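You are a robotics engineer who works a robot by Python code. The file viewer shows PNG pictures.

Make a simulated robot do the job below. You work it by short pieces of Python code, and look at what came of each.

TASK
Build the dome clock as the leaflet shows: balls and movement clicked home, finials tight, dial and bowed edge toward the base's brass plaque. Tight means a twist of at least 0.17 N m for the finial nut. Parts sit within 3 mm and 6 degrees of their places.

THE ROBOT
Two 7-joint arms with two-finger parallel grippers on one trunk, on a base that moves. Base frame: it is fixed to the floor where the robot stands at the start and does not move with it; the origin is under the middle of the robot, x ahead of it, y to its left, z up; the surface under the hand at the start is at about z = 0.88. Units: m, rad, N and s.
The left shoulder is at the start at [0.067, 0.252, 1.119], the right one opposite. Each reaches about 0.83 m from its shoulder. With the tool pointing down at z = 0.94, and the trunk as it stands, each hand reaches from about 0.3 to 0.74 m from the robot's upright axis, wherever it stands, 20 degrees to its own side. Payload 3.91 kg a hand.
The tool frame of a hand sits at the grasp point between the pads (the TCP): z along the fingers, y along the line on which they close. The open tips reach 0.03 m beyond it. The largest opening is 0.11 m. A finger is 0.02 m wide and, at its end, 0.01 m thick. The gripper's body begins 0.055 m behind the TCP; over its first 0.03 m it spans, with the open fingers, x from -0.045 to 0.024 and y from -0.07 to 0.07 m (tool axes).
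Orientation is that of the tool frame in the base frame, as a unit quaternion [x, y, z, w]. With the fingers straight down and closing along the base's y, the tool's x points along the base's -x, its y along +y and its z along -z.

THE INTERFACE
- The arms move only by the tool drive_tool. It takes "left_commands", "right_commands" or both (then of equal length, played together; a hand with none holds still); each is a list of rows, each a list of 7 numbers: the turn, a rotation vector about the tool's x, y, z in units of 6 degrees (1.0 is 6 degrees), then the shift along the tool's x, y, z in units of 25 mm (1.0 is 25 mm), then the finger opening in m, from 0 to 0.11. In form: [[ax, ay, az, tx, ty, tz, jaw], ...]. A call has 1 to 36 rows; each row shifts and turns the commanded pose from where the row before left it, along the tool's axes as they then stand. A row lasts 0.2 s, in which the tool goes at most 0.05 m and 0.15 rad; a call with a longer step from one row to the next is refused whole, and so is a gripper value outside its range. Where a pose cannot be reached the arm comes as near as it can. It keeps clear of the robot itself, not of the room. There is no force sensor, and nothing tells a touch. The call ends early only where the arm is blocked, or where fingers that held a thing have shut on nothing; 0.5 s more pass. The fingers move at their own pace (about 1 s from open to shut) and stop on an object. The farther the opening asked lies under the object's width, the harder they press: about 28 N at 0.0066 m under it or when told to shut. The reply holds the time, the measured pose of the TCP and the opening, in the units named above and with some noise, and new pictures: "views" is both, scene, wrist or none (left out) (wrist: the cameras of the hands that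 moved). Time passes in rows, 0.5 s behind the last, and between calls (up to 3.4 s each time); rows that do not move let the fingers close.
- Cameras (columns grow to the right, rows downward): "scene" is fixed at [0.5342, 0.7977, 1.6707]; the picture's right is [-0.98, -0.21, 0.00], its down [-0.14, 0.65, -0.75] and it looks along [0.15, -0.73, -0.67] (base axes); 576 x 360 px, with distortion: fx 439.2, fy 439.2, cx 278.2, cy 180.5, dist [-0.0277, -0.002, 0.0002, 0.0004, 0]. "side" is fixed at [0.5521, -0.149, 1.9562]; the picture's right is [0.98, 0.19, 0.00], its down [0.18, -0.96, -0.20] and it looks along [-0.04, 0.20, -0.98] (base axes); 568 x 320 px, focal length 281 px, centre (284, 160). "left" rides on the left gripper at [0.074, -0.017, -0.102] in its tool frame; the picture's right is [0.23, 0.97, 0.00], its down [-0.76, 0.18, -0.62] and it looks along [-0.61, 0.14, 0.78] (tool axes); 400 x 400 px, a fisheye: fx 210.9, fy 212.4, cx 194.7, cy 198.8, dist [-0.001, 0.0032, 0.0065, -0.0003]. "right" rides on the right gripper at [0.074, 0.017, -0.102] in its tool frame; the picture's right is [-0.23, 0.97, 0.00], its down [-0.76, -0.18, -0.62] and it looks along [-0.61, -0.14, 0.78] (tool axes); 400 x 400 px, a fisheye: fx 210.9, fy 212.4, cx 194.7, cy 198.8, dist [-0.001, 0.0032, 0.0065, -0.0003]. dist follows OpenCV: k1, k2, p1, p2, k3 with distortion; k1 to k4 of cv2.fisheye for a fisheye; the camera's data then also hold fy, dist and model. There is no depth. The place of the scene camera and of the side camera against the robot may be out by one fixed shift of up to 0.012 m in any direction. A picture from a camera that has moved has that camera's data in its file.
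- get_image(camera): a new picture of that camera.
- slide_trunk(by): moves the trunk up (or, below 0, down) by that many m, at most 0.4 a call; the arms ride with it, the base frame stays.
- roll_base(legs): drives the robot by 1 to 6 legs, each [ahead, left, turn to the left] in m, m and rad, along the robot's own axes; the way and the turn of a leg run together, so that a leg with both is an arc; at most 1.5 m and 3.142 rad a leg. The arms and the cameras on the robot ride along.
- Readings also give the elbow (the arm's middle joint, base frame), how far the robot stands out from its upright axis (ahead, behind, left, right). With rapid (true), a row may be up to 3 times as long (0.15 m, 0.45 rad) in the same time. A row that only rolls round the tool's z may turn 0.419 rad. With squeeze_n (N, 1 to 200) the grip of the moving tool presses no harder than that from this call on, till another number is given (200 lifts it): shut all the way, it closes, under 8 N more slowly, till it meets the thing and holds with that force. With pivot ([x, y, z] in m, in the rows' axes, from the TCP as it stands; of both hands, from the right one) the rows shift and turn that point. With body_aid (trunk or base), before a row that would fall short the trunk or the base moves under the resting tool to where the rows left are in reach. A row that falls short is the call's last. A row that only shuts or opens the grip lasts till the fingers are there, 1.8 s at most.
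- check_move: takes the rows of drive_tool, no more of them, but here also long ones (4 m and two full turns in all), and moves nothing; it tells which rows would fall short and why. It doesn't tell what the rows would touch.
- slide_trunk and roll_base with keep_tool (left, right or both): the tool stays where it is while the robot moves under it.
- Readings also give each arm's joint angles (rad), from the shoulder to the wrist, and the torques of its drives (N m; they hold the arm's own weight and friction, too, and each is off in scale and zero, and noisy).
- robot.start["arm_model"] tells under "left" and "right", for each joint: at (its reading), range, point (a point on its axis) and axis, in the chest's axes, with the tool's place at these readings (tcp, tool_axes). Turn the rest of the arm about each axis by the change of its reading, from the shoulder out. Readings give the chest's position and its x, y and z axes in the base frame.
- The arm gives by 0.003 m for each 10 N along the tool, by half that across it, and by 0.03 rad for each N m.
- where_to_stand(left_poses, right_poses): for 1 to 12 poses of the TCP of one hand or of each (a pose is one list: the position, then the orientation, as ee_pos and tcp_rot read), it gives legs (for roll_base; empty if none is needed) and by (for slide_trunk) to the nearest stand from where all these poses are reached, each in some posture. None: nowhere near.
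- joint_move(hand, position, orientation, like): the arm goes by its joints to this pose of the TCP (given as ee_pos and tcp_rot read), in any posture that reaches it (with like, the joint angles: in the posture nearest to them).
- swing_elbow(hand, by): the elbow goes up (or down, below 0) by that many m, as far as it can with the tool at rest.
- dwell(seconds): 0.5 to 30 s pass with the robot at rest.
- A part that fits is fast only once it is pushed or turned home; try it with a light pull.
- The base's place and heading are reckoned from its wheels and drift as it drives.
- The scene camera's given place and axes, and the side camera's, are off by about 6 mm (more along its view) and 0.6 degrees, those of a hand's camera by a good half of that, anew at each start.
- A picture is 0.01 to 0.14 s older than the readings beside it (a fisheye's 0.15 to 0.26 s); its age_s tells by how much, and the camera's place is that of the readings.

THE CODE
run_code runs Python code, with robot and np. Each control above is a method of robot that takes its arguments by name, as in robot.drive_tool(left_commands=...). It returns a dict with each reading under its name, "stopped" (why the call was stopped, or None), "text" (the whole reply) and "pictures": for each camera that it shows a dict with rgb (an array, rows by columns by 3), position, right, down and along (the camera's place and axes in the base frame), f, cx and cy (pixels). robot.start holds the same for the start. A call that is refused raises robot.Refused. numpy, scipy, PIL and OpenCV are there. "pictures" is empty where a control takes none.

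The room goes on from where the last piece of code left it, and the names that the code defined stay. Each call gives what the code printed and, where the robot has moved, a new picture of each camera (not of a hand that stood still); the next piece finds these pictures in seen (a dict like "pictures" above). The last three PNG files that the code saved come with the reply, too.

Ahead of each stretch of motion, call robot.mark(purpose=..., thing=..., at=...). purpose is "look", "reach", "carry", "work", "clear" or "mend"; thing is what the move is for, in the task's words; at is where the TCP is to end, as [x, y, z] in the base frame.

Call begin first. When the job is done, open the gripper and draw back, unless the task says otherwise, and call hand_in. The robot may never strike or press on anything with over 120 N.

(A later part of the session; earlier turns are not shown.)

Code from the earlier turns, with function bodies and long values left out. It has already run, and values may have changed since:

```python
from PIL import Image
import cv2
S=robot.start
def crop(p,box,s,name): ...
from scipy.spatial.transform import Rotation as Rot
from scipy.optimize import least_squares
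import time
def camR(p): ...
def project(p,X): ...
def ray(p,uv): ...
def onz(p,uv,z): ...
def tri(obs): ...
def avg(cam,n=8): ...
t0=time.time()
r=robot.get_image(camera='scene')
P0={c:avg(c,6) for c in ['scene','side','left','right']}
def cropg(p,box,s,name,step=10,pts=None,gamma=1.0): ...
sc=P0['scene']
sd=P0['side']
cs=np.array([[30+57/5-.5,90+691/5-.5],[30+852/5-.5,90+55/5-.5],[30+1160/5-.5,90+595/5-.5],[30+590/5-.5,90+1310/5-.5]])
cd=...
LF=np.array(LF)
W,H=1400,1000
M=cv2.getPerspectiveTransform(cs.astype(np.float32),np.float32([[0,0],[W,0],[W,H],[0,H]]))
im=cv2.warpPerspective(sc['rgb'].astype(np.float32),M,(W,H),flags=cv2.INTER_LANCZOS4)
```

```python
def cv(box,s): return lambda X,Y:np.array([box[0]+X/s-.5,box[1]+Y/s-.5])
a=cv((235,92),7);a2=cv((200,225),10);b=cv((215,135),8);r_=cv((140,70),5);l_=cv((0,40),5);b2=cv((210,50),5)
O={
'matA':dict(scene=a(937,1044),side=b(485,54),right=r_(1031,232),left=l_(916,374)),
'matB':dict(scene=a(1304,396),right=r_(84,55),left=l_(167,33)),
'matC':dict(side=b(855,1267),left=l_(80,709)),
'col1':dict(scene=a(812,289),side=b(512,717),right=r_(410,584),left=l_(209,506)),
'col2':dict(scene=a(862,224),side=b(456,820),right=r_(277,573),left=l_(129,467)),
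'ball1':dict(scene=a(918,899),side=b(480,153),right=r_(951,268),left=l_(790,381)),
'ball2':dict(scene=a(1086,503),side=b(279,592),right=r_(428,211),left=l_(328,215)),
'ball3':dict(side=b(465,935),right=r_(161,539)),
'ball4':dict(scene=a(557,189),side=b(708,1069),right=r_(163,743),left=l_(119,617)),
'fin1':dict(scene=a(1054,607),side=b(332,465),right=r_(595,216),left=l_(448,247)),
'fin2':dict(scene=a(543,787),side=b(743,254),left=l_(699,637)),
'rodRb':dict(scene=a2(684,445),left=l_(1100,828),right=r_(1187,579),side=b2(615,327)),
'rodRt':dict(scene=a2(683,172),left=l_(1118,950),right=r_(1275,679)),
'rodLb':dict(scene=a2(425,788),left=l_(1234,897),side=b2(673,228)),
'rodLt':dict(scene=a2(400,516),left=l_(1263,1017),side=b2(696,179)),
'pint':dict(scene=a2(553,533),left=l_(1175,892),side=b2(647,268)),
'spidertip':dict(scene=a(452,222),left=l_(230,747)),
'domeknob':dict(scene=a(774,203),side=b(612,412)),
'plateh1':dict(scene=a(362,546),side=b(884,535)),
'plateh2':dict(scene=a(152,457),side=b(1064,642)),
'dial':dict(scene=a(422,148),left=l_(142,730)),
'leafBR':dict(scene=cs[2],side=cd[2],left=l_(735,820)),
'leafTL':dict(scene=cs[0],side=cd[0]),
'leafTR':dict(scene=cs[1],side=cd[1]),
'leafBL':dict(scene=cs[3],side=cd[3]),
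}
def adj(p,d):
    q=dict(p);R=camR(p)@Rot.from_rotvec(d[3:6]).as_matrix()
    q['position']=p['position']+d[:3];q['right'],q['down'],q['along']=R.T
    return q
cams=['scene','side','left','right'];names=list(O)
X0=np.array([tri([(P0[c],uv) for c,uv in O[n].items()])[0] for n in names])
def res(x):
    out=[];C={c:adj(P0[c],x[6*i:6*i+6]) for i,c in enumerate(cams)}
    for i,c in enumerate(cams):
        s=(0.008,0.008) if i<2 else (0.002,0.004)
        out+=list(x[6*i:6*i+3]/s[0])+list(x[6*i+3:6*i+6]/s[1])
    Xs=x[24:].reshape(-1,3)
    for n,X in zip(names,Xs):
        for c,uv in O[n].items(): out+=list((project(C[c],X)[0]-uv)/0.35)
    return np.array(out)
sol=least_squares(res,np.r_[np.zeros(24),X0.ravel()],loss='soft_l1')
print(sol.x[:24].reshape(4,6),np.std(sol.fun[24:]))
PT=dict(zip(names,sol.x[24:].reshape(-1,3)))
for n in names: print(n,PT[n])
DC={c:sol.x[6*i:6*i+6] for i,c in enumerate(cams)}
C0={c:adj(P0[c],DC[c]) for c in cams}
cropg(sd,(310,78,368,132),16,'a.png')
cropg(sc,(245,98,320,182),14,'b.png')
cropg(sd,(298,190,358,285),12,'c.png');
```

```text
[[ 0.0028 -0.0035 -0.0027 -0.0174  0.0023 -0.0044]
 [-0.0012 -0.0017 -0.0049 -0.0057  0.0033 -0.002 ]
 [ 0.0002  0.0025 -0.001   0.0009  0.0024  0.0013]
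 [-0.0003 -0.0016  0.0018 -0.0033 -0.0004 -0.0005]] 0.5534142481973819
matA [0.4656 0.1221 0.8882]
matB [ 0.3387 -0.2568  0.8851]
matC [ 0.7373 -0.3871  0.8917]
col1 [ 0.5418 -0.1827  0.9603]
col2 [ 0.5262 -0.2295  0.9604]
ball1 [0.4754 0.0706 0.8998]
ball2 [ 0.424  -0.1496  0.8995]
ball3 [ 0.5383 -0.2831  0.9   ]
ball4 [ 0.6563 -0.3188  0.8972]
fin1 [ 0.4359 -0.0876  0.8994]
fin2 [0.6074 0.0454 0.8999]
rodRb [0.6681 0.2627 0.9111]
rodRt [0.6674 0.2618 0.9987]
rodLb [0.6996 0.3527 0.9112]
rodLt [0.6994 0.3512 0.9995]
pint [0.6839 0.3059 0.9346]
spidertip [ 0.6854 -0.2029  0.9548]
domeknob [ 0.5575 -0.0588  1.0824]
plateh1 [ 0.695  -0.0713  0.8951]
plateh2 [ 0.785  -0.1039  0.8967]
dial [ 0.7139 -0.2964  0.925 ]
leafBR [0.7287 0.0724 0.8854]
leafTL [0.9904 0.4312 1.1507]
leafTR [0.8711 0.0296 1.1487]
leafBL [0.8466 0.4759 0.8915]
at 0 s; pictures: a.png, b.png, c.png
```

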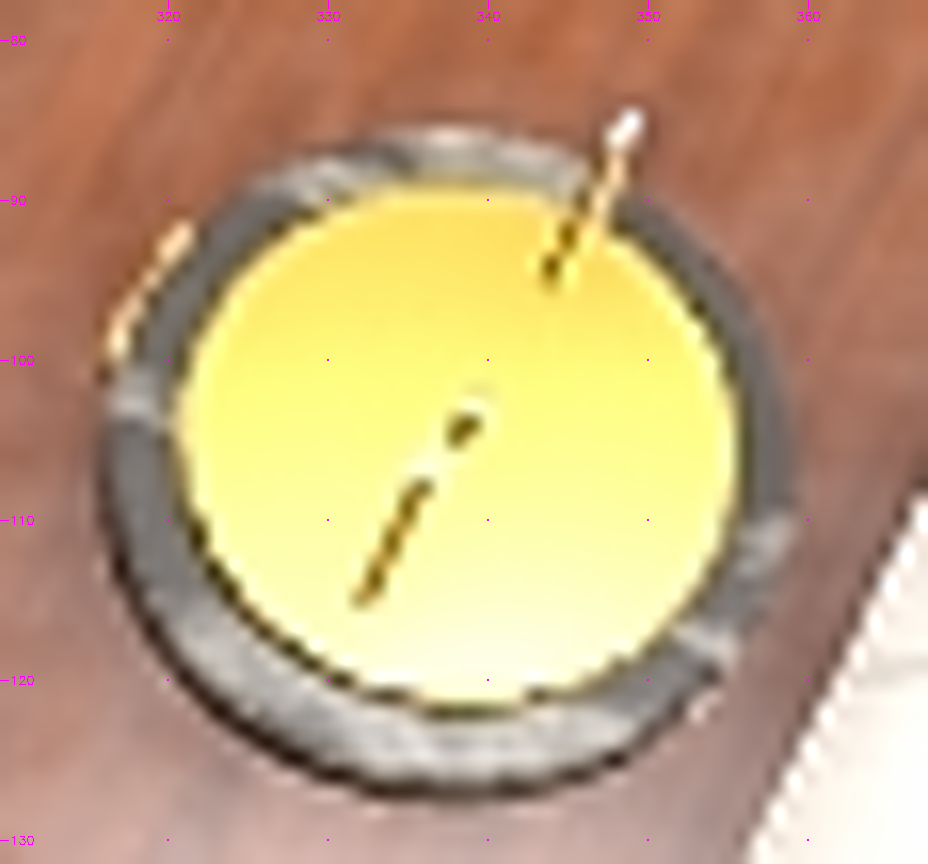

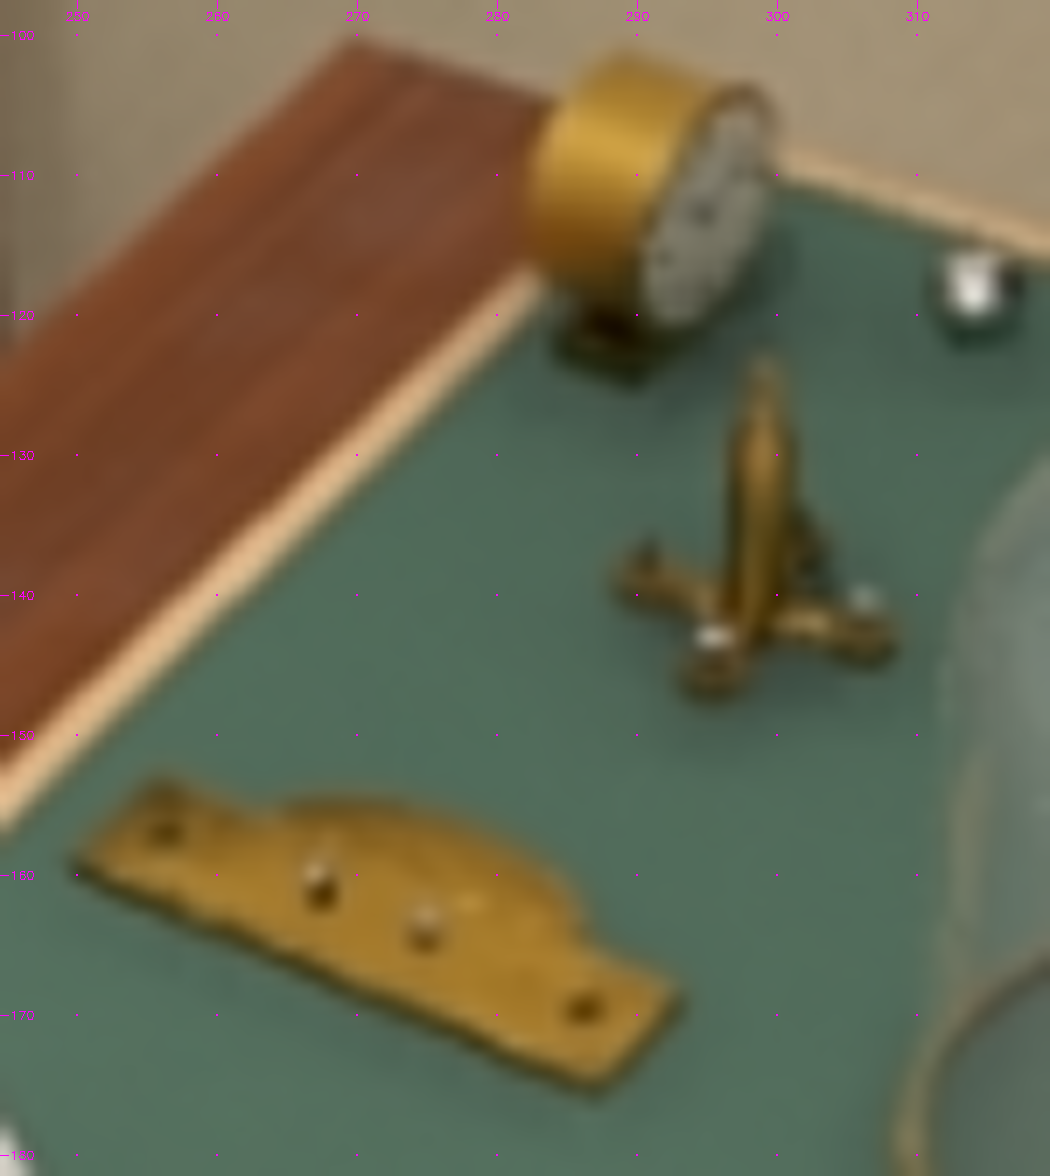

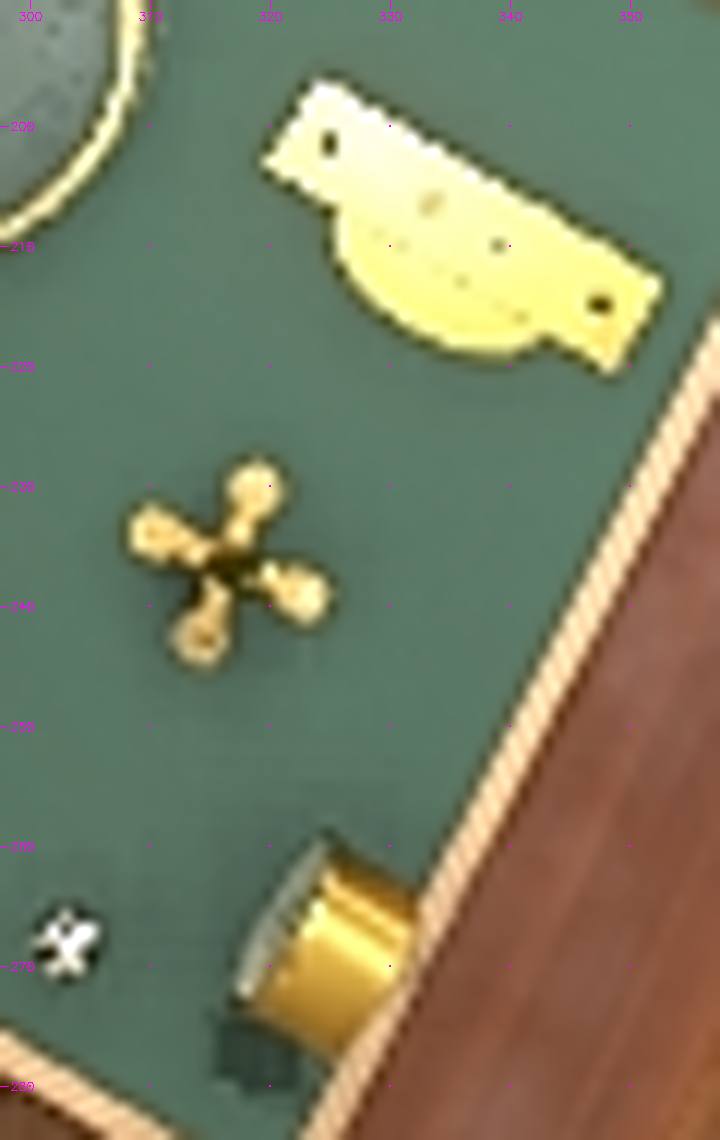

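```python
cropg(sd,(30,0,300,320),4,'a.png',step=20)
cropg(sc,(340,0,576,360),3,'b.png',step=20)
print('feet',onz(C0['side'],[[228,163],[228,196]],0.08))
print('table edge',onz(C0['side'],[[310,50],[258,152],[228,208]],0.88), onz(C0['scene'],[[342,359],[386,245],[270,100],[30,324]],0.88))
th=np.radians(-19.0);U=np.array([np.cos(th),np.sin(th),0]);V=np.array([-np.sin(th),np.cos(th),0]);Z=np.array([0,0,1.])
for n in names: print(n,np.round([PT[n]@U,PT[n]@V,PT[n][2]],3))
def Rdown(yaw_deg,tilt=0):
    return Rot.from_euler('z',yaw_deg,degrees=True)*Rot.from_quat([0,1,0,0])*Rot.from_euler('y',tilt,degrees=True)
def pose(p,yaw): return list(map(float,p))+list(Rdown(yaw).as_quat())
ps=[pose([0.685,-0.203,0.95],-19),pose([0.684,0.307,0.95],-19),pose([0.684,0.307,0.95],71),pose([0.73,-0.30,0.94],-19),pose([0.74,-0.088,0.92],-19),pose([0.424,-0.15,0.92],-19),pose([0.475,0.07,0.92],-19),pose([0.5575,-0.059,1.09],-19),pose([0.684,0.307,1.28],-19),pose([0.656,-0.319,0.92],-19)]
for h in ['left','right']:
    r=robot.where_to_stand(**{h+'_poses':ps});print(h,r['text'])
```

```text
feet [[ 0.1197  0.1199  0.08  ]
 [ 0.17   -0.0966  0.08  ]]
table edge [[ 0.5333  0.5416  0.88  ]
 [ 0.4091  0.069   0.88  ]
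 [ 0.343  -0.1634  0.88  ]] [[ 0.4947  0.4087  0.88  ]
 [ 0.424   0.1197  0.88  ]
 [ 0.8178 -0.4178  0.88  ]
 [ 1.1009  0.4696  0.88  ]]
matA [0.4   0.267 0.888]
matB [ 0.404 -0.133  0.885]
matC [ 0.823 -0.126  0.892]
col1 [0.572 0.004 0.96 ]
col2 [ 0.572 -0.046  0.96 ]
ball1 [0.427 0.222 0.9  ]
ball2 [ 0.45  -0.003  0.9  ]
ball3 [ 0.601 -0.092  0.9  ]
ball4 [ 0.724 -0.088  0.897]
fin1 [0.441 0.059 0.899]
fin2 [0.56  0.241 0.9  ]
rodRb [0.546 0.466 0.911]
rodRt [0.546 0.465 0.999]
rodLb [0.547 0.561 0.911]
rodLt [0.547 0.56  1.   ]
pint [0.547 0.512 0.935]
spidertip [0.714 0.031 0.955]
domeknob [0.546 0.126 1.082]
plateh1 [0.68  0.159 0.895]
plateh2 [0.776 0.157 0.897]
dial [ 0.771 -0.048  0.925]
leafBR [0.665 0.306 0.885]
leafTL [0.796 0.73  1.151]
leafTR [0.814 0.312 1.149]
leafBL [0.646 0.726 0.892]
left legs: [[0.0, -0.075, 0.0], [0.0, 0.0, -1.047]]
by: 0.1
right legs: [[0.15, 0.225, 0.0], [0.0, 0.0, 0.262]]
by: 0.1
at 0 s; pictures: scene, side, a.png, b.png
```

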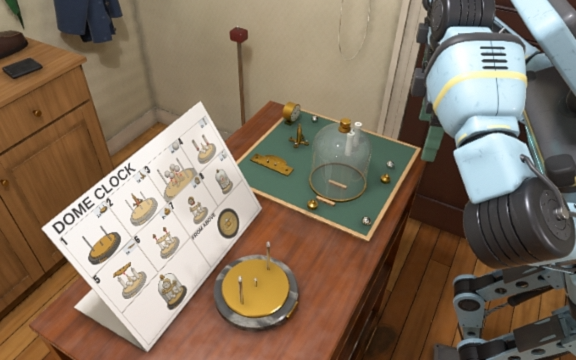

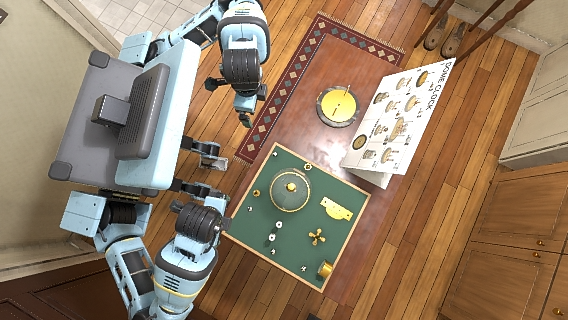

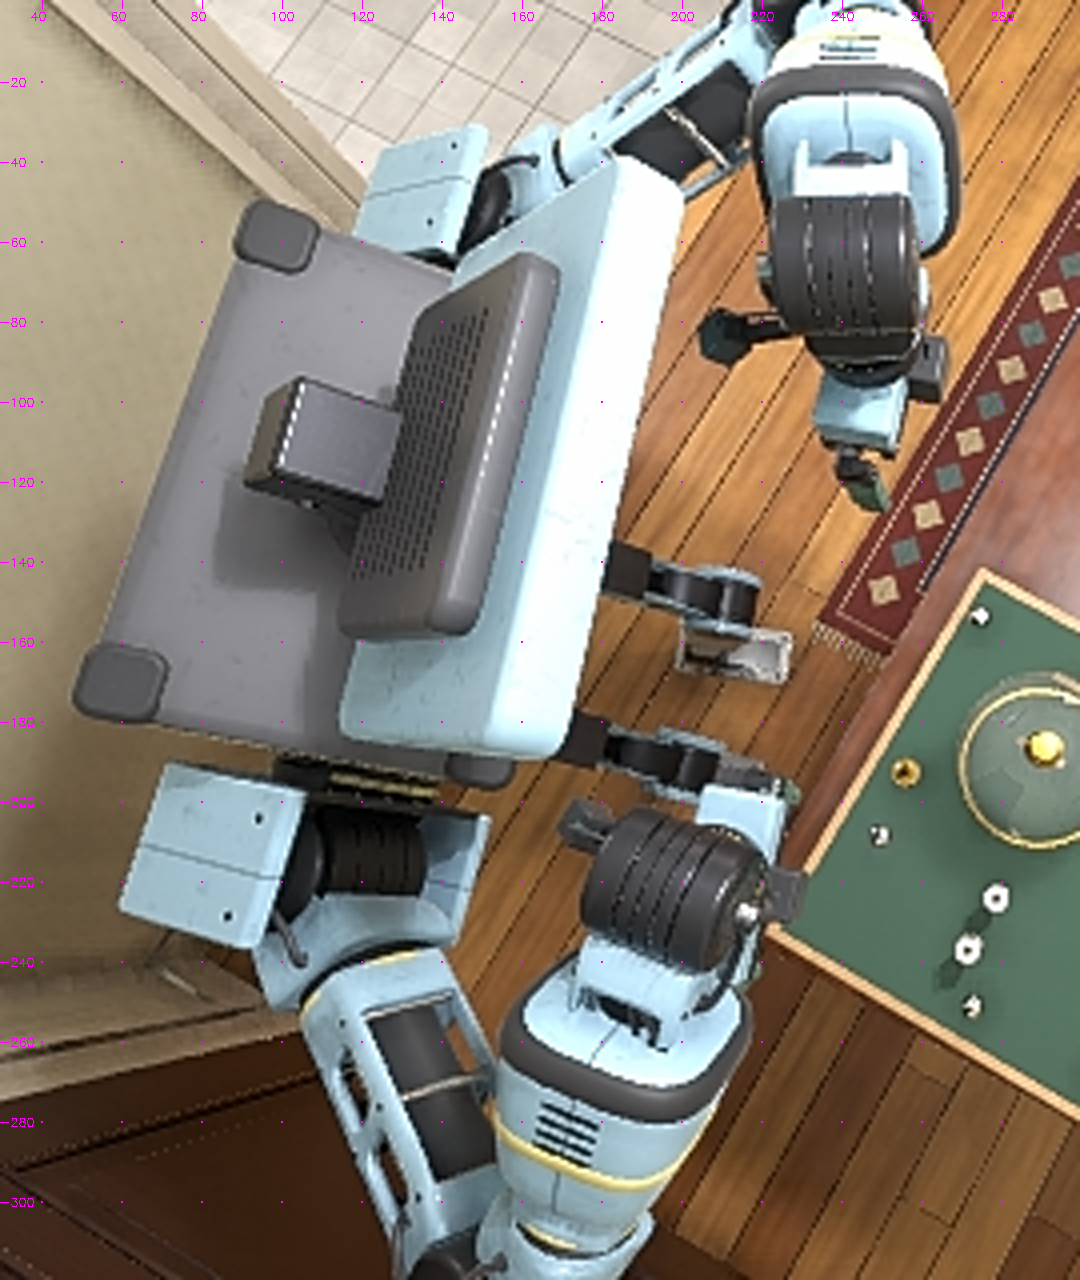

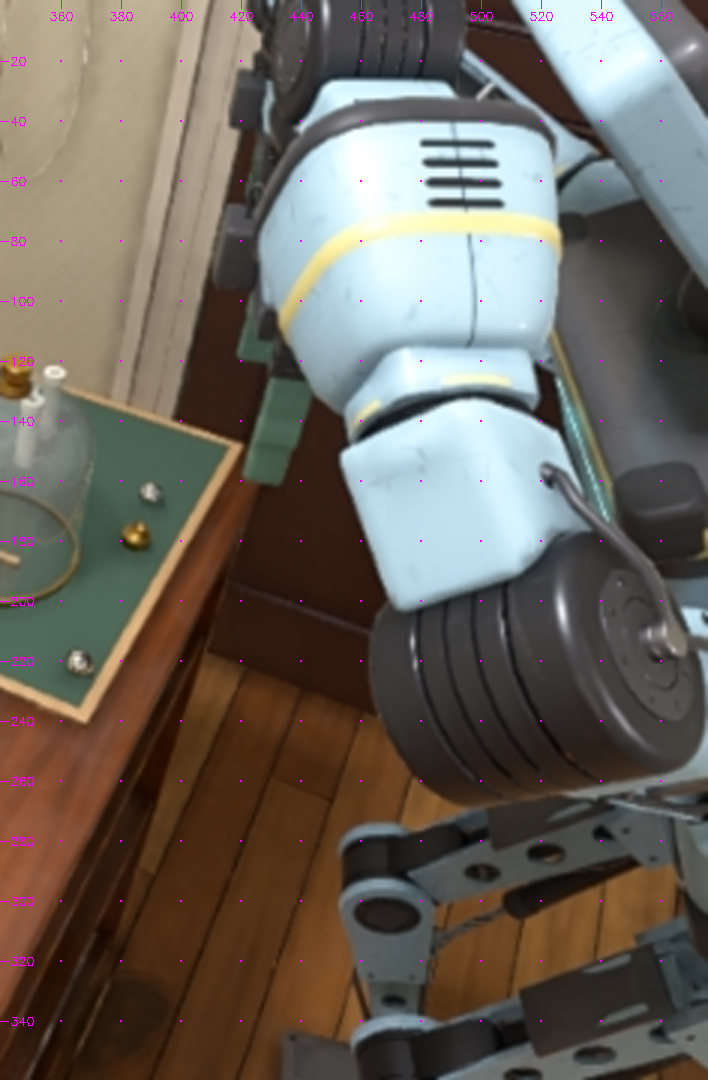

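```python
AM={h:{k:np.array(v) for k,v in S['arm_model'][h].items()} for h in ['left','right']}
def rodr(a,t):
    K=np.array([[0,-a[2],a[1]],[a[2],0,-a[0]],[-a[1],a[0],0]]);return np.eye(3)+np.sin(t)*K+(1-np.cos(t))*K@K
def fk(h,q):
    m=AM[h];R=np.eye(3);t=np.zeros(3);pts=[];axs=[]
    for i in range(7):
        a=m['axis'][i]/np.linalg.norm(m['axis'][i]);p=m['point'][i]
        pts.append(R@p+t);axs.append(R@a)
        Ri=rodr(a,q[i]-m['at'][i]);t=R@(p-Ri@p)+t;R=R@Ri
    return R@m['tcp']+t,R@m['tool_axes'].T,np.array(pts),np.array(axs)
def ik(h,p,R,q0,margin=0.0,it=60):
    q=np.array(q0,float);lo,hi=AM[h]['range'].T;lo=lo+margin;hi=hi-margin
    lo=lo.copy();lo[3]=max(lo[3],0.035+3*margin)
    q=np.clip(q,lo,hi)
    for k in range(it):
        x,Rx,pts,axs=fk(h,q)
        e=np.r_[p-x,0.2*Rot.from_matrix(R@Rx.T).as_rotvec()]
        if np.linalg.norm(e)<2e-4:break
        J=np.r_[np.cross(axs,x-pts).T,0.2*axs.T]
        for _ in range(3):
            dq=J.T@np.linalg.solve(J@J.T+2e-4*np.eye(6),e)
            bad=((q<=lo+1e-9)&(dq<0))|((q>=hi-1e-9)&(dq>0))
            if not bad.any():break
            J[:,bad]=0
        dq*=min(1,0.3/max(1e-9,np.abs(dq).max()))
        q=np.clip(q+dq,lo,hi)
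    return q,np.linalg.norm(e)
Rc0=np.array(S['chest axes']).T;pc0=np.array(S['chest position'])
for h in AM:
    x,R,pts,axs=fk(h,S[h+'_joint angles']);print(Rc0@x+pc0,(pts@Rc0.T+pc0))
def W(u,v,z):return u*U+v*V+z*Z
tg={'spider':(W(.714,.031,.95),0),'base':(W(.547,.512,.95),0),'mov':(W(.787,-.048,.94),0),'plate':(W(.728,.158,.92),0),'ball2':(W(.45,0,.92),0),'ball1':(W(.427,.222,.92),0),'ball4':(W(.724,-.088,.92),0),'dome':(W(.546,.126,1.09),0),'domeup':(W(.546,.2,1.25),0),'domeover':(W(.547,.512,1.28),0),'finL':(W(.547,.56,1.03),0),'finR':(W(.547,.465,1.03),0)}
def stand_eval(h,u,v,hd,dz,pitch=0.494,margin=0.08,dx=0):
    Rb=Rot.from_euler('z',hd,degrees=True).as_matrix();pb=W(u,v,0)
    Rc=Rb@Rot.from_euler('y',pitch).as_matrix();pc=pb+Rb@(pc0+[dx,0,dz])
    out={}
    for n,(p,yaw) in tg.items():
        q,e=ik(h,Rc.T@(p-pc),Rc.T@Rdown(-19+yaw).as_matrix(),AM[h]['at'],margin)
        out[n]=(q,e)
    return out
for h,u,v,hd in [('right',.07,.26,15),('right',.08,.3,0),('right',.08,.4,-19),('left',.08,0,-19),('left',.08,0.05,-35)]:
    o=stand_eval(h,u,v,hd,0.1);print(h,u,v,hd)
    for n,(q,e) in o.items():print('  ',n,np.round(q,2),round(e,3))
```

```text
[0.4113 0.1315 1.2278] [[0.0668 0.1817 1.1194]
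 [0.0668 0.2517 1.1194]
 [0.1429 0.301  1.1613]
 [0.3287 0.3912 1.2731]
 [0.3712 0.3162 1.329 ]
 [0.4113 0.1314 1.4178]
 [0.4113 0.1314 1.3628]]
[ 0.3845 -0.197   1.1727] [[ 0.0668 -0.1823  1.1194]
 [ 0.0668 -0.2523  1.1194]
 [ 0.1355 -0.3205  1.1441]
 [ 0.3096 -0.4593  1.2186]
 [ 0.3502 -0.3827  1.2738]
 [ 0.3845 -0.1968  1.3626]
 [ 0.3845 -0.1969  1.3076]]
right 0.07 0.26 15
   spider [ 1.81  1.54 -1.54  1.74  1.52 -1.35  0.81] 0.0
   base [ 1.93  0.32 -1.62  1.47  1.45 -1.47  1.76] 0.0
   mov [ 1.81  1.46 -1.56  1.3   1.61 -1.33  0.44] 0.0
   plate [ 1.76  1.21 -1.51  1.65  1.45 -1.36  1.04] 0.0
   ball2 [ 1.79  2.06 -1.91  2.43  1.32 -1.12  0.98] 0.036
   ball1 [ 1.75  1.03 -1.72  2.43  1.25 -1.45  2.02] 0.033
   ball4 [ 1.82  1.66 -1.69  1.54  1.61 -1.21  0.46] 0.0
   dome [ 2.08  1.57 -1.35  2.4   1.75 -1.73  1.44] 0.0
   domeup [ 2.73  1.16 -1.6   2.09  2.12 -1.93  1.62] 0.0
   domeover [ 2.47  0.2  -1.42  1.17  1.87 -1.93  1.64] 0.0
   finL [ 2.06  0.17 -1.57  1.28  1.57 -1.57  1.7 ] 0.0
   finR [ 2.06  0.47 -1.56  1.69  1.57 -1.58  1.82] 0.0
right 0.08 0.3 0
   spider [ 1.8   1.17 -1.45  1.56  1.47 -1.44  0.72] 0.0
   base [ 1.94  0.04 -1.65  1.32  1.47 -1.46  1.62] 0.0
   mov [ 1.8   1.06 -1.43  1.05  1.5  -1.43  0.32] 0.0
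   plate [ 1.79  0.87 -1.49  1.45  1.41 -1.43  0.91] 0.0
   ball2 [ 1.67  1.75 -1.68  2.43  1.26 -1.2   1.06] 0.012
   ball1 [ 1.77  0.88 -1.71  2.43  1.19 -1.49  1.92] 0.008
   ball4 [ 1.75  1.29 -1.49  1.34  1.54 -1.33  0.39] 0.0
   dome [ 2.06  1.25 -1.36  2.26  1.71 -1.74  1.35] 0.0
   domeup [ 2.5   0.91 -1.39  1.96  2.04 -1.93  1.5 ] 0.0
   domeover [ 2.49 -0.07 -1.41  0.99  1.87 -1.91  1.47] 0.0
   finL [ 2.08 -0.11 -1.59  1.11  1.59 -1.56  1.56] 0.0
   finR [ 2.07  0.2  -1.58  1.55  1.58 -1.56  1.68] 0.0
right 0.08 0.4 -19
   spider [ 1.86  0.7  -1.43  1.05  1.43 -1.5   0.34] 0.0
   base [ 1.94 -0.11 -1.67  1.3   1.48 -1.46  1.42] 0.0
   mov [ 1.9   0.42 -1.42  0.28  1.44 -1.37 -0.15] 0.024
   plate [ 1.84  0.46 -1.49  0.99  1.41 -1.45  0.54] 0.0
   ball2 [ 1.68  1.45 -1.53  2.16  1.34 -1.32  0.74] 0.0
   ball1 [ 1.77  0.84 -1.65  2.33  1.22 -1.49  1.51] 0.0
   ball4 [ 1.83  0.64 -1.41  0.54  1.46 -1.42 -0.11] 0.0
   dome [ 2.04  0.98 -1.35  1.97  1.63 -1.76  1.  ] 0.0
   domeup [ 2.45  0.71 -1.41  1.74  1.95 -1.92  1.13] 0.0
   domeover [ 2.51 -0.21 -1.37  0.95  1.88 -1.9   1.26] 0.0
   finL [ 2.09 -0.27 -1.6   1.12  1.61 -1.55  1.38] 0.0
   finR [ 2.08  0.04 -1.58  1.49  1.58 -1.56  1.45] 0.0
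left 0.08 0 -19
   spider [ 1.95  0.01 -1.64  0.79 -1.61  1.44 -2.35] 0.0
   base [ 1.88  1.34 -1.58  1.63 -1.62  1.38 -2.85] 0.0
   mov [ 1.99 -0.32 -2.11  0.28 -1.11  1.19 -2.57] 0.052
   plate [ 1.9   0.29 -1.61  0.93 -1.65  1.4  -2.49] 0.0
   ball2 [ 1.98  0.23 -1.83  1.95 -1.76  1.35 -1.39] 0.0
   ball1 [ 1.85  0.99 -1.75  2.35 -1.91  1.4  -1.74] 0.0
   ball4 [ 1.88 -0.32 -1.65  0.28 -1.51  1.3  -2.53] 0.045
   dome [ 2.19  0.6  -1.53  1.89 -1.44  1.64 -1.84] 0.0
   domeup [ 2.44  0.71 -1.4   1.74 -1.2   1.92 -2.02] 0.0
   domeover [ 2.89  1.14 -1.97  1.37 -1.32  1.93 -2.92] 0.016
   finL [ 2.22  1.39 -1.75  1.57 -1.57  1.54 -2.92] 0.012
   finR [ 2.    1.33 -1.49  1.76 -1.58  1.59 -2.71] 0.0
left 0.08 0.05 -35
   spider [ 1.96  0.4  -1.64  1.2  -1.63  1.43 -2.06] 0.0
   base [ 1.96  1.79 -1.73  1.92 -1.64  1.32 -2.73] 0.0
   mov [ 1.93 -0.1  -1.6   0.28 -1.6   1.38 -2.48] 0.016
   plate [ 1.89  0.7  -1.62  1.34 -1.67  1.38 -2.2 ] 0.0
   ball2 [ 1.98  0.4  -1.84  2.08 -1.79  1.35 -1.15] 0.0
   ball1 [ 1.83  1.16 -1.8   2.43 -1.89  1.38 -1.55] 0.026
   ball4 [ 1.9  -0.09 -1.65  0.5  -1.59  1.4  -2.26] 0.0
   dome [ 2.21  0.86 -1.54  2.11 -1.42  1.64 -1.6 ] 0.0
   domeup [ 2.55  0.98 -1.45  1.97 -1.1   1.93 -1.77] 0.0
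   domeover [ 2.89  1.67 -1.67  1.8  -1.47  1.93 -2.69] 0.093
   finL [ 2.11  1.86 -1.6   1.82 -1.58  1.59 -2.89] 0.0
   finR [ 2.06  1.77 -1.57  2.05 -1.57  1.57 -2.58] 0.0
at 0 s; pictures: none, as the robot has not moved
```

```python
robot.mark(purpose='reach',thing='pendulum spider',at=[0.3865,-0.1967,1.2725])
r=robot.slide_trunk(by=0.1);print(r['text']);ST=r
```

```text
t: 1.8
left_ee_pos: [0.4142, 0.1317, 1.3263]
left_tcp_rot: [0.0, 1.0, -0.001, -0.002]
left_gripper_width: 0.1101
left_joint angles: [2.286, 0.485, -1.316, 1.576, -1.115, 2.011, -1.892]
left_joint torques: [18.12, -1.06, 5.71, -2.95, 0.17, 0.08, 0.13]
left_elbow: [0.2975, 0.384, 1.371]
right_ee_pos: [0.3872, -0.1959, 1.2719]
right_tcp_rot: [0.001, 1.0, 0.0, -0.002]
right_gripper_width: 0.1101
right_joint angles: [2.128, 0.719, -1.222, 1.866, 1.986, -2.011, 1.283]
right_joint torques: [17.61, -1.66, 7.41, -1.49, 0.1, 0.0, 0.05]
right_elbow: [0.284, -0.4523, 1.3191]
trunk travel left (down, up): [-0.484, 0.031]
robot x, y, heading: [-0.0, -0.0015, -0.0]
stands out: [0.461, 0.28, 0.455, 0.524]
chest position: [0.0103, 0.0003, 1.2344]
chest axes: [[0.9679, 0.0, -0.2515], [0.0, 1.0, 0.0], [0.2515, 0.0, 0.9679]]
at 2 s; pictures: scene, right, left, side
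```

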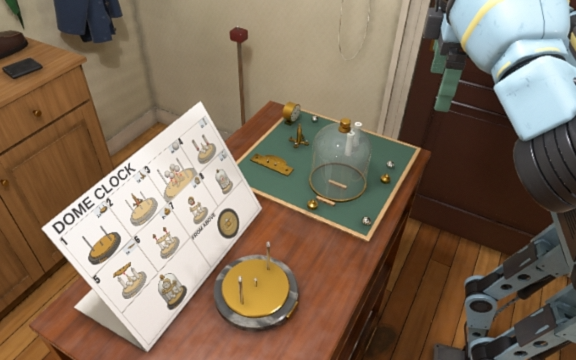

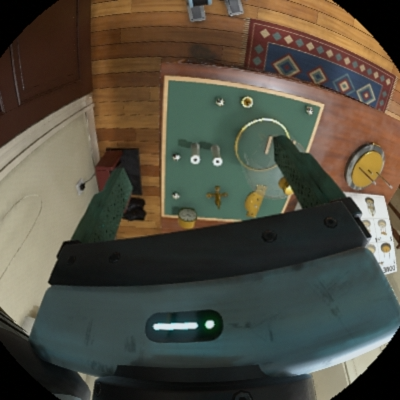

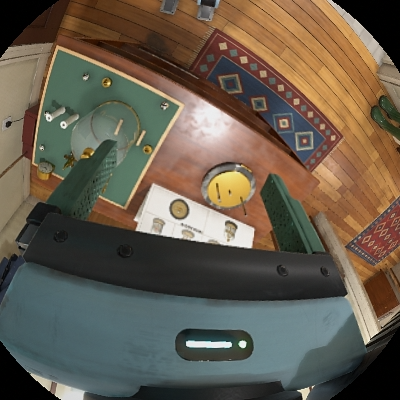

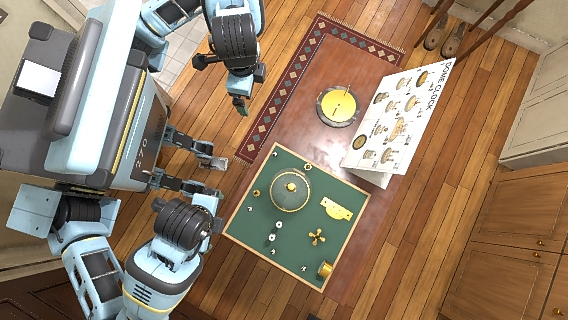

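```python
P1={c:avg(c,4) for c in ['left','right']}
s1=adj(seen['scene'],DC['scene']);s2=adj(seen['side'],DC['side'])
cropg(s1,(400,150,576,360),5,'a.png',step=20);cropg(s2,(120,100,260,230),8,'b.png')
cropg(P1['right'],(140,0,400,240),5,'c.png')
print(tri([(s1,np.array([466,285.])),(s2,np.array([200,186.]))]),tri([(s1,np.array([468,355.])),(s2,np.array([212,150.]))]))
pc1=np.array(ST['chest position'])
def stand_eval(h,u,v,hd,margin=0.08,tg=tg):
    Rb=Rot.from_euler('z',hd,degrees=True).as_matrix();pb=W(u,v,0)
    Rc=Rb@np.array(ST['chest axes']).T;pc=pb+Rb@pc1
    return {n:ik(h,Rc.T@(p-pc),Rc.T@Rdown(-19+yaw).as_matrix(),ST[h+'_joint angles'],margin) for n,(p,yaw) in tg.items()}
for u in [.08,.11,.13]:
  for v in [.27,.31,.35]:
    for hd in [-19,-8,3]:
        o=stand_eval('right',u,v,hd);Q=np.array([q for q,e in o.values()])
        print(u,v,hd,'err',round(max(e for q,e in o.values()),3),'elbow',np.round([Q[:,3].min(),Q[:,3].max()],2),'q2',round(Q[:,1].min(),2),np.round(o['finL'][0],2))
```

```text
(array([ 0.1139, -0.0871,  0.5129]), [array([2.68, 0.1 ]), array([1.51, 0.4 ])]) (array([0.1128, 0.1177, 0.4606]), [array([2.62, 0.24]), array([1.26, 0.38])])
0.08 0.27 -19 err 0.116 elbow [0.28 2.14] q2 -0.32 [ 1.71 -0.32 -1.44  0.9   1.34 -1.41  1.42]
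0.08 0.27 -8 err 0.044 elbow [0.28 2.3 ] q2 -0.32 [ 1.75 -0.32 -1.47  0.78  1.42 -1.5   1.36]
0.08 0.27 3 err 0.0 elbow [0.64 2.43] q2 -0.23 [ 1.81 -0.23 -1.58  0.75  1.56 -1.56  1.37]
0.08 0.31 -19 err 0.075 elbow [0.28 2.12] q2 -0.32 [ 1.74 -0.32 -1.49  0.91  1.42 -1.46  1.37]
0.08 0.31 -8 err 0.01 elbow [0.28 2.28] q2 -0.32 [ 1.8  -0.32 -1.57  0.79  1.55 -1.53  1.3 ]
0.08 0.31 3 err 0.0 elbow [0.84 2.4 ] q2 -0.06 [ 1.81 -0.06 -1.57  1.04  1.56 -1.56  1.48]
0.08 0.35 -19 err 0.043 elbow [0.28 2.14] q2 -0.32 [ 1.75 -0.32 -1.5   0.91  1.46 -1.52  1.3 ]
0.08 0.35 -8 err 0.011 elbow [0.28 2.3 ] q2 -0.21 [ 1.81 -0.21 -1.58  0.95  1.57 -1.56  1.35]
0.08 0.35 3 err 0.006 elbow [0.73 2.43] q2 0.09 [ 1.8   0.09 -1.57  1.26  1.55 -1.56  1.55]
0.11 0.27 -19 err 0.099 elbow [0.28 2.24] q2 -0.32 [ 1.92 -0.32 -1.79  1.06  1.75 -1.19  1.49]
0.11 0.27 -8 err 0.039 elbow [0.7 2.4] q2 -0.32 [ 1.74 -0.32 -1.47  0.86  1.42 -1.53  1.44]
0.11 0.27 3 err 0.02 elbow [0.82 2.43] q2 -0.2 [ 1.81 -0.2  -1.59  0.91  1.57 -1.55  1.49]
0.11 0.31 -19 err 0.075 elbow [0.28 2.23] q2 -0.32 [ 1.88 -0.32 -1.71  0.99  1.68 -1.34  1.45]
0.11 0.31 -8 err 0.004 elbow [0.73 2.37] q2 -0.32 [ 1.8  -0.32 -1.57  0.88  1.55 -1.55  1.39]
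0.11 0.31 3 err 0.012 elbow [1.08 2.43] q2 -0.04 [ 1.81 -0.04 -1.58  1.16  1.57 -1.55  1.59]
0.11 0.35 -19 err 0.032 elbow [0.28 2.24] q2 -0.32 [ 1.75 -0.32 -1.5   1.    1.46 -1.56  1.39]
0.11 0.35 -8 err 0.0 elbow [0.62 2.39] q2 -0.18 [ 1.82 -0.18 -1.59  1.1   1.57 -1.55  1.47]
0.11 0.35 3 err 0.024 elbow [1.   2.43] q2 0.1 [ 1.81  0.1  -1.58  1.36  1.56 -1.56  1.65]
0.13 0.27 -19 err 0.111 elbow [0.42 2.31] q2 -0.32 [ 1.88 -0.32 -1.72  1.02  1.67 -1.29  1.56]
0.13 0.27 -8 err 0.035 elbow [0.76 2.43] q2 -0.32 [ 1.75 -0.32 -1.49  0.92  1.45 -1.54  1.5 ]
0.13 0.27 3 err 0.033 elbow [0.92 2.43] q2 -0.19 [ 1.82 -0.19 -1.59  0.99  1.58 -1.55  1.57]
0.13 0.31 -19 err 0.066 elbow [0.28 2.29] q2 -0.32 [ 1.86 -0.32 -1.64  1.04  1.61 -1.38  1.5 ]
0.13 0.31 -8 err 0.0 elbow [0.85 2.43] q2 -0.32 [ 1.82 -0.32 -1.6   0.94  1.59 -1.54  1.46]
0.13 0.31 3 err 0.024 elbow [1.15 2.43] q2 -0.04 [ 1.82 -0.04 -1.59  1.23  1.57 -1.55  1.66]
0.13 0.35 -19 err 0.029 elbow [0.28 2.3 ] q2 -0.32 [ 1.74 -0.32 -1.5   1.05  1.45 -1.58  1.44]
0.13 0.35 -8 err 0.003 elbow [0.84 2.43] q2 -0.17 [ 1.82 -0.17 -1.6   1.18  1.58 -1.54  1.54]
0.13 0.35 3 err 0.036 elbow [1.14 2.43] q2 0.09 [ 1.82  0.09 -1.59  1.43  1.56 -1.55  1.72]
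at 2 s; pictures: a.png, b.png, c.png
```

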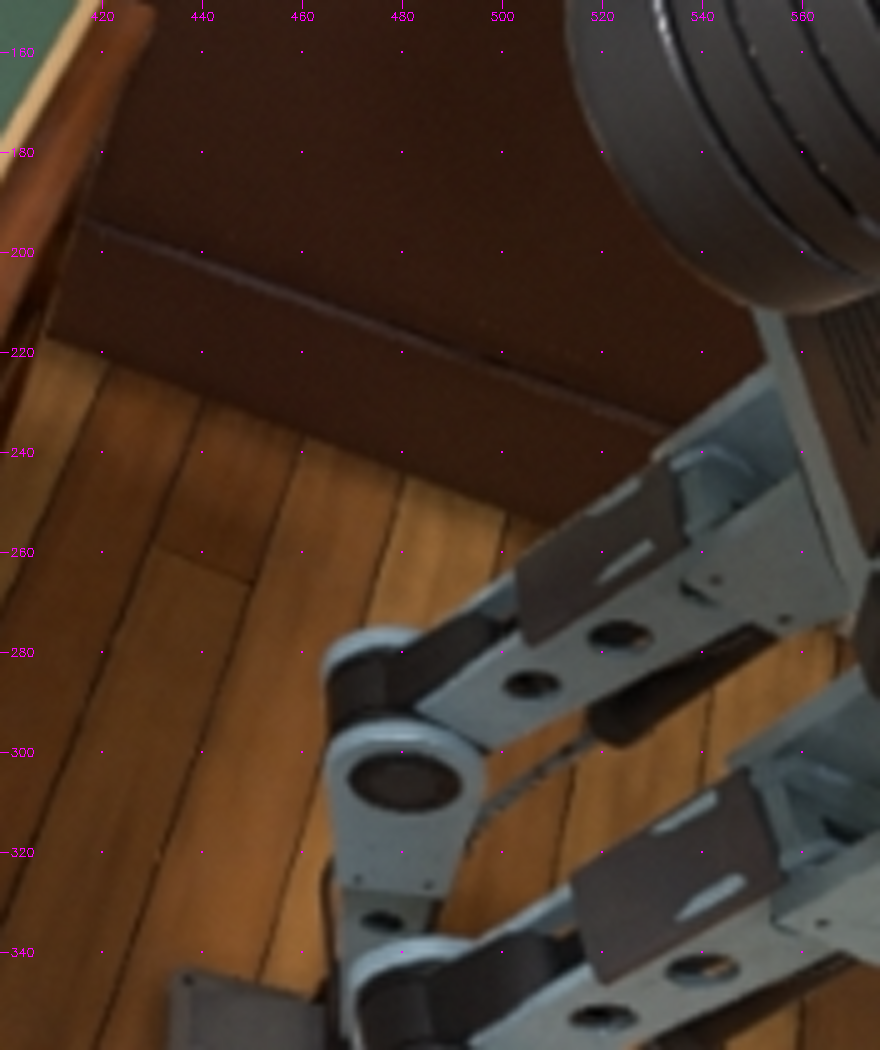

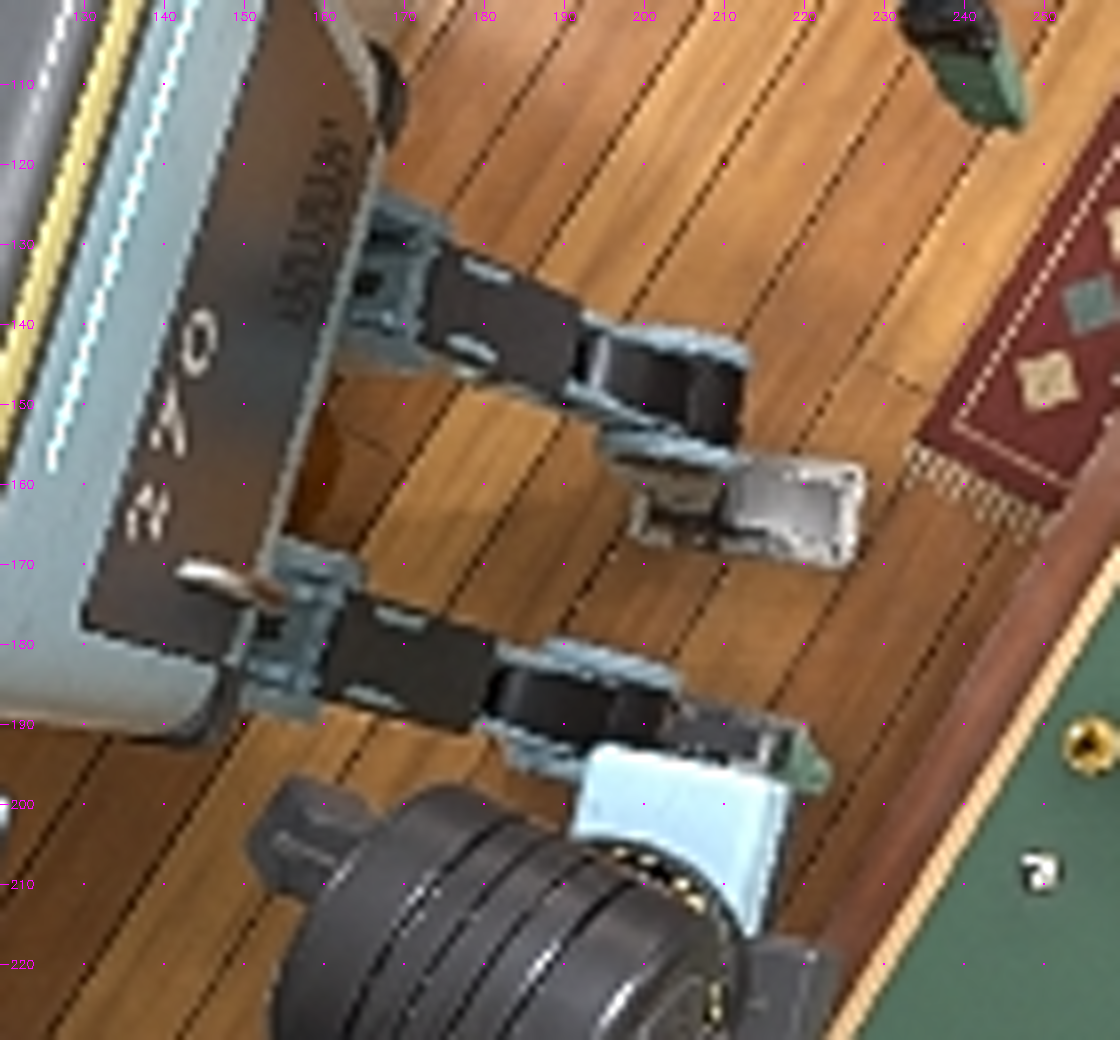

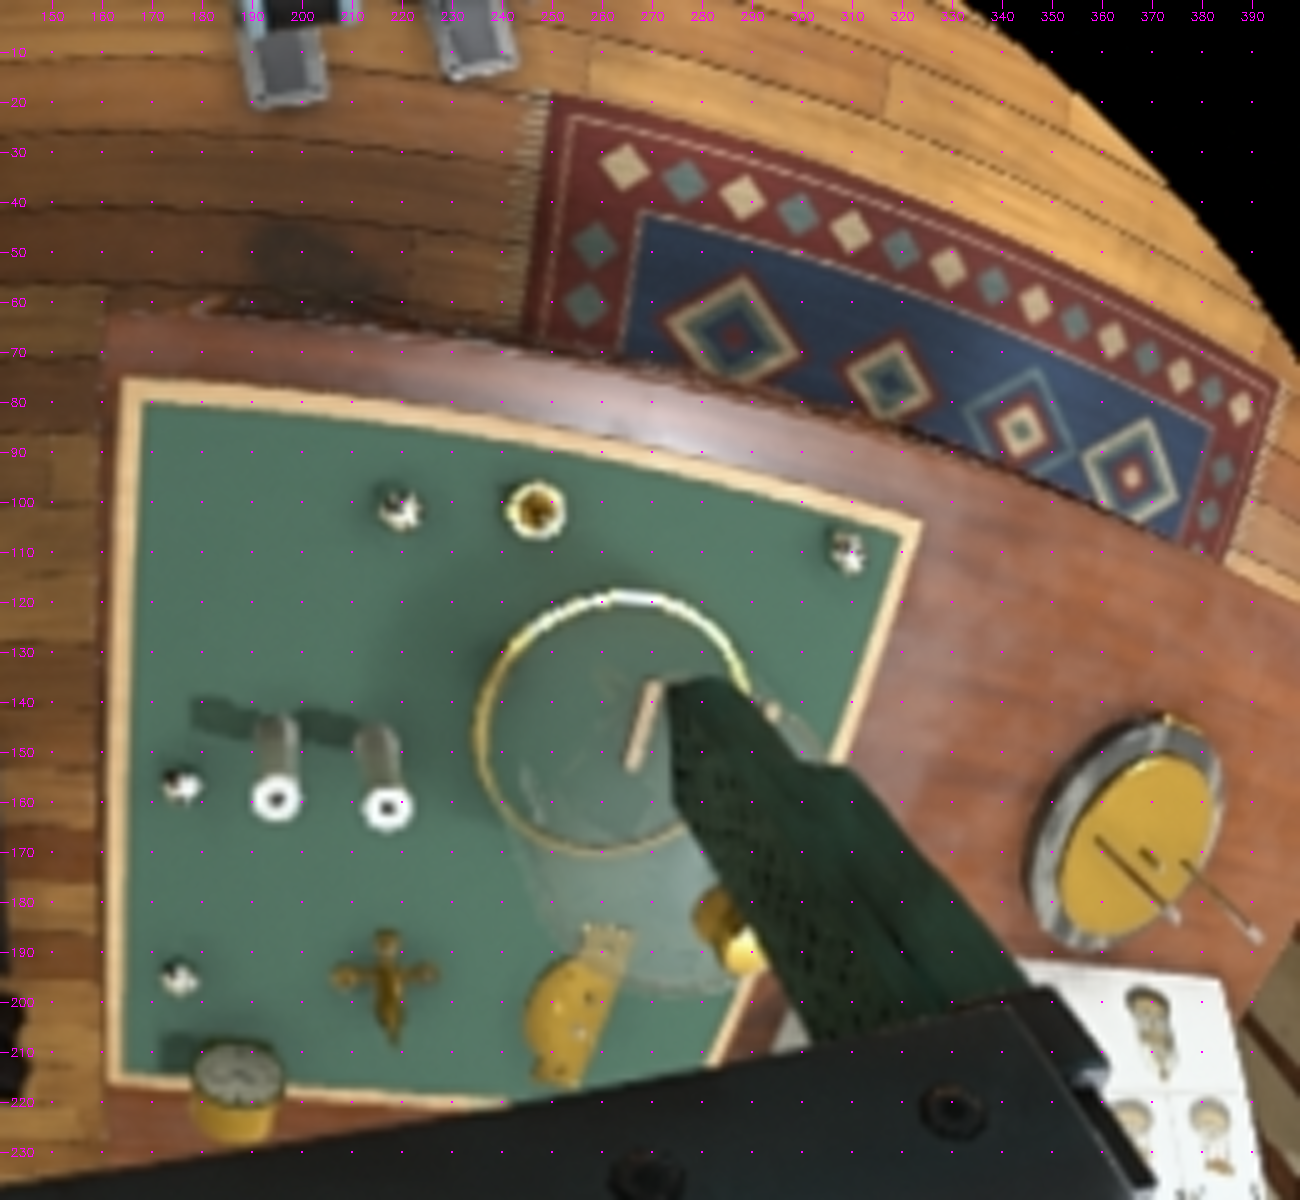

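```python
robot.mark(purpose='reach',thing='pendulum spider',at=[0.573,0.07,1.272])
r=robot.roll_base(legs=[[0.186,0.266,0.0]]);print(r['text']);ST=r
```

```text
t: 5.1
left_ee_pos: [0.5975, 0.4008, 1.3292]
left_tcp_rot: [-0.001, 1.0, 0.0, 0.0]
left_gripper_width: 0.1101
left_joint angles: [2.288, 0.483, -1.314, 1.574, -1.115, 2.011, -1.892]
left_joint torques: [18.32, -0.07, 5.77, -2.91, 0.12, 0.02, 0.16]
left_elbow: [0.4858, 0.6505, 1.375]
right_ee_pos: [0.5716, 0.0737, 1.2721]
right_tcp_rot: [0.001, 1.0, 0.0, 0.0]
right_gripper_width: 0.1101
right_joint angles: [2.129, 0.721, -1.22, 1.869, 1.988, -2.011, 1.285]
right_joint torques: [17.62, -1.45, 7.34, -1.79, 0.0, -0.04, 0.05]
right_elbow: [0.4694, -0.1803, 1.3223]
trunk travel left (down, up): [-0.483, 0.031]
robot x, y, heading: [0.1851, 0.2711, 0.007]
stands out: [0.459, 0.28, 0.455, 0.524]
chest position: [0.1952, 0.2673, 1.2349]
chest axes: [[0.9681, 0.0018, -0.2505], [-0.002, 1.0, -0.0004], [0.2505, 0.0009, 0.9681]]
at 5 s; pictures: scene, right, left, side
```

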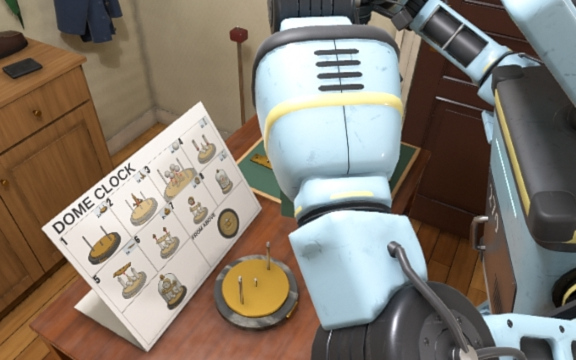

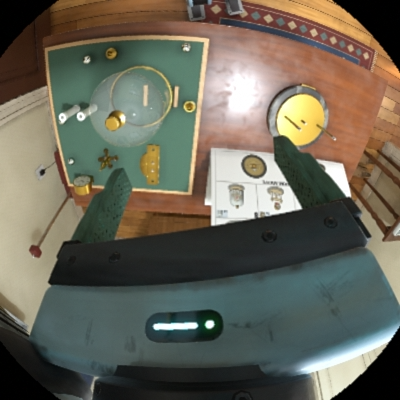

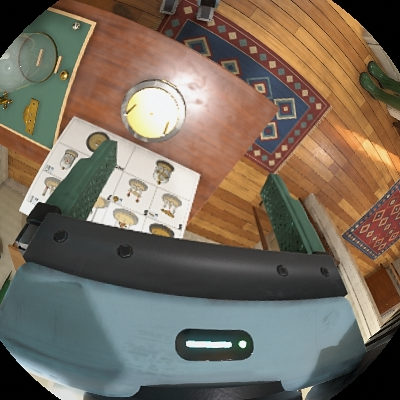

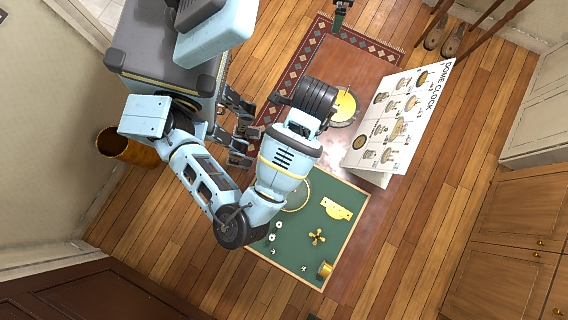

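```python
def avg(cam,n=4,verbose=False):
    ps=[robot.get_image(camera=cam)['pictures'][cam] for _ in range(n)]
    p=dict(ps[0]);p['rgb']=np.mean([q['rgb'].astype(float) for q in ps],0)
    for k in ['position','right','down','along']:
        A=np.array([q[k] for q in ps]);p[k]=A.mean(0)
        if verbose:print(k,A.mean(0),A.std(0))
    return p
P2={c:avg(c,5,True) for c in ['left','right']}
print(seen['right']['position'],seen['left']['position'])
print(robot.get_image(camera='right').keys())
for c,box,f in [('right',(30,25,350,235),'a.png'),('left',(0,0,220,245),'b.png')]:
    cropg(P2[c],box,5,f,pts=project(adj(P2[c],DC[c]),np.array(list(PT.values()))),step=20)
```

```text
position [0.5238 0.3844 1.4302] [0. 0. 0.]
right [-0.2287  0.9735 -0.0006] [0. 0. 0.]
down [0.762  0.1794 0.6222] [0. 0. 0.]
along [ 0.6059  0.1418 -0.7828] [0. 0. 0.]
position [0.4978 0.0913 1.3744] [0. 0. 0.]
right [ 0.2272  0.9738 -0.0001] [0. 0. 0.]
down [ 0.7618 -0.1777  0.6231] [0. 0. 0.]
along [ 0.6067 -0.1417 -0.7822] [0. 0. 0.]
[0.4978 0.0913 1.3744] [0.5238 0.3844 1.4302]
dict_keys(['stopped', 'text', 'taken', 'pictures'])
at 5 s; pictures: a.png, b.png
```

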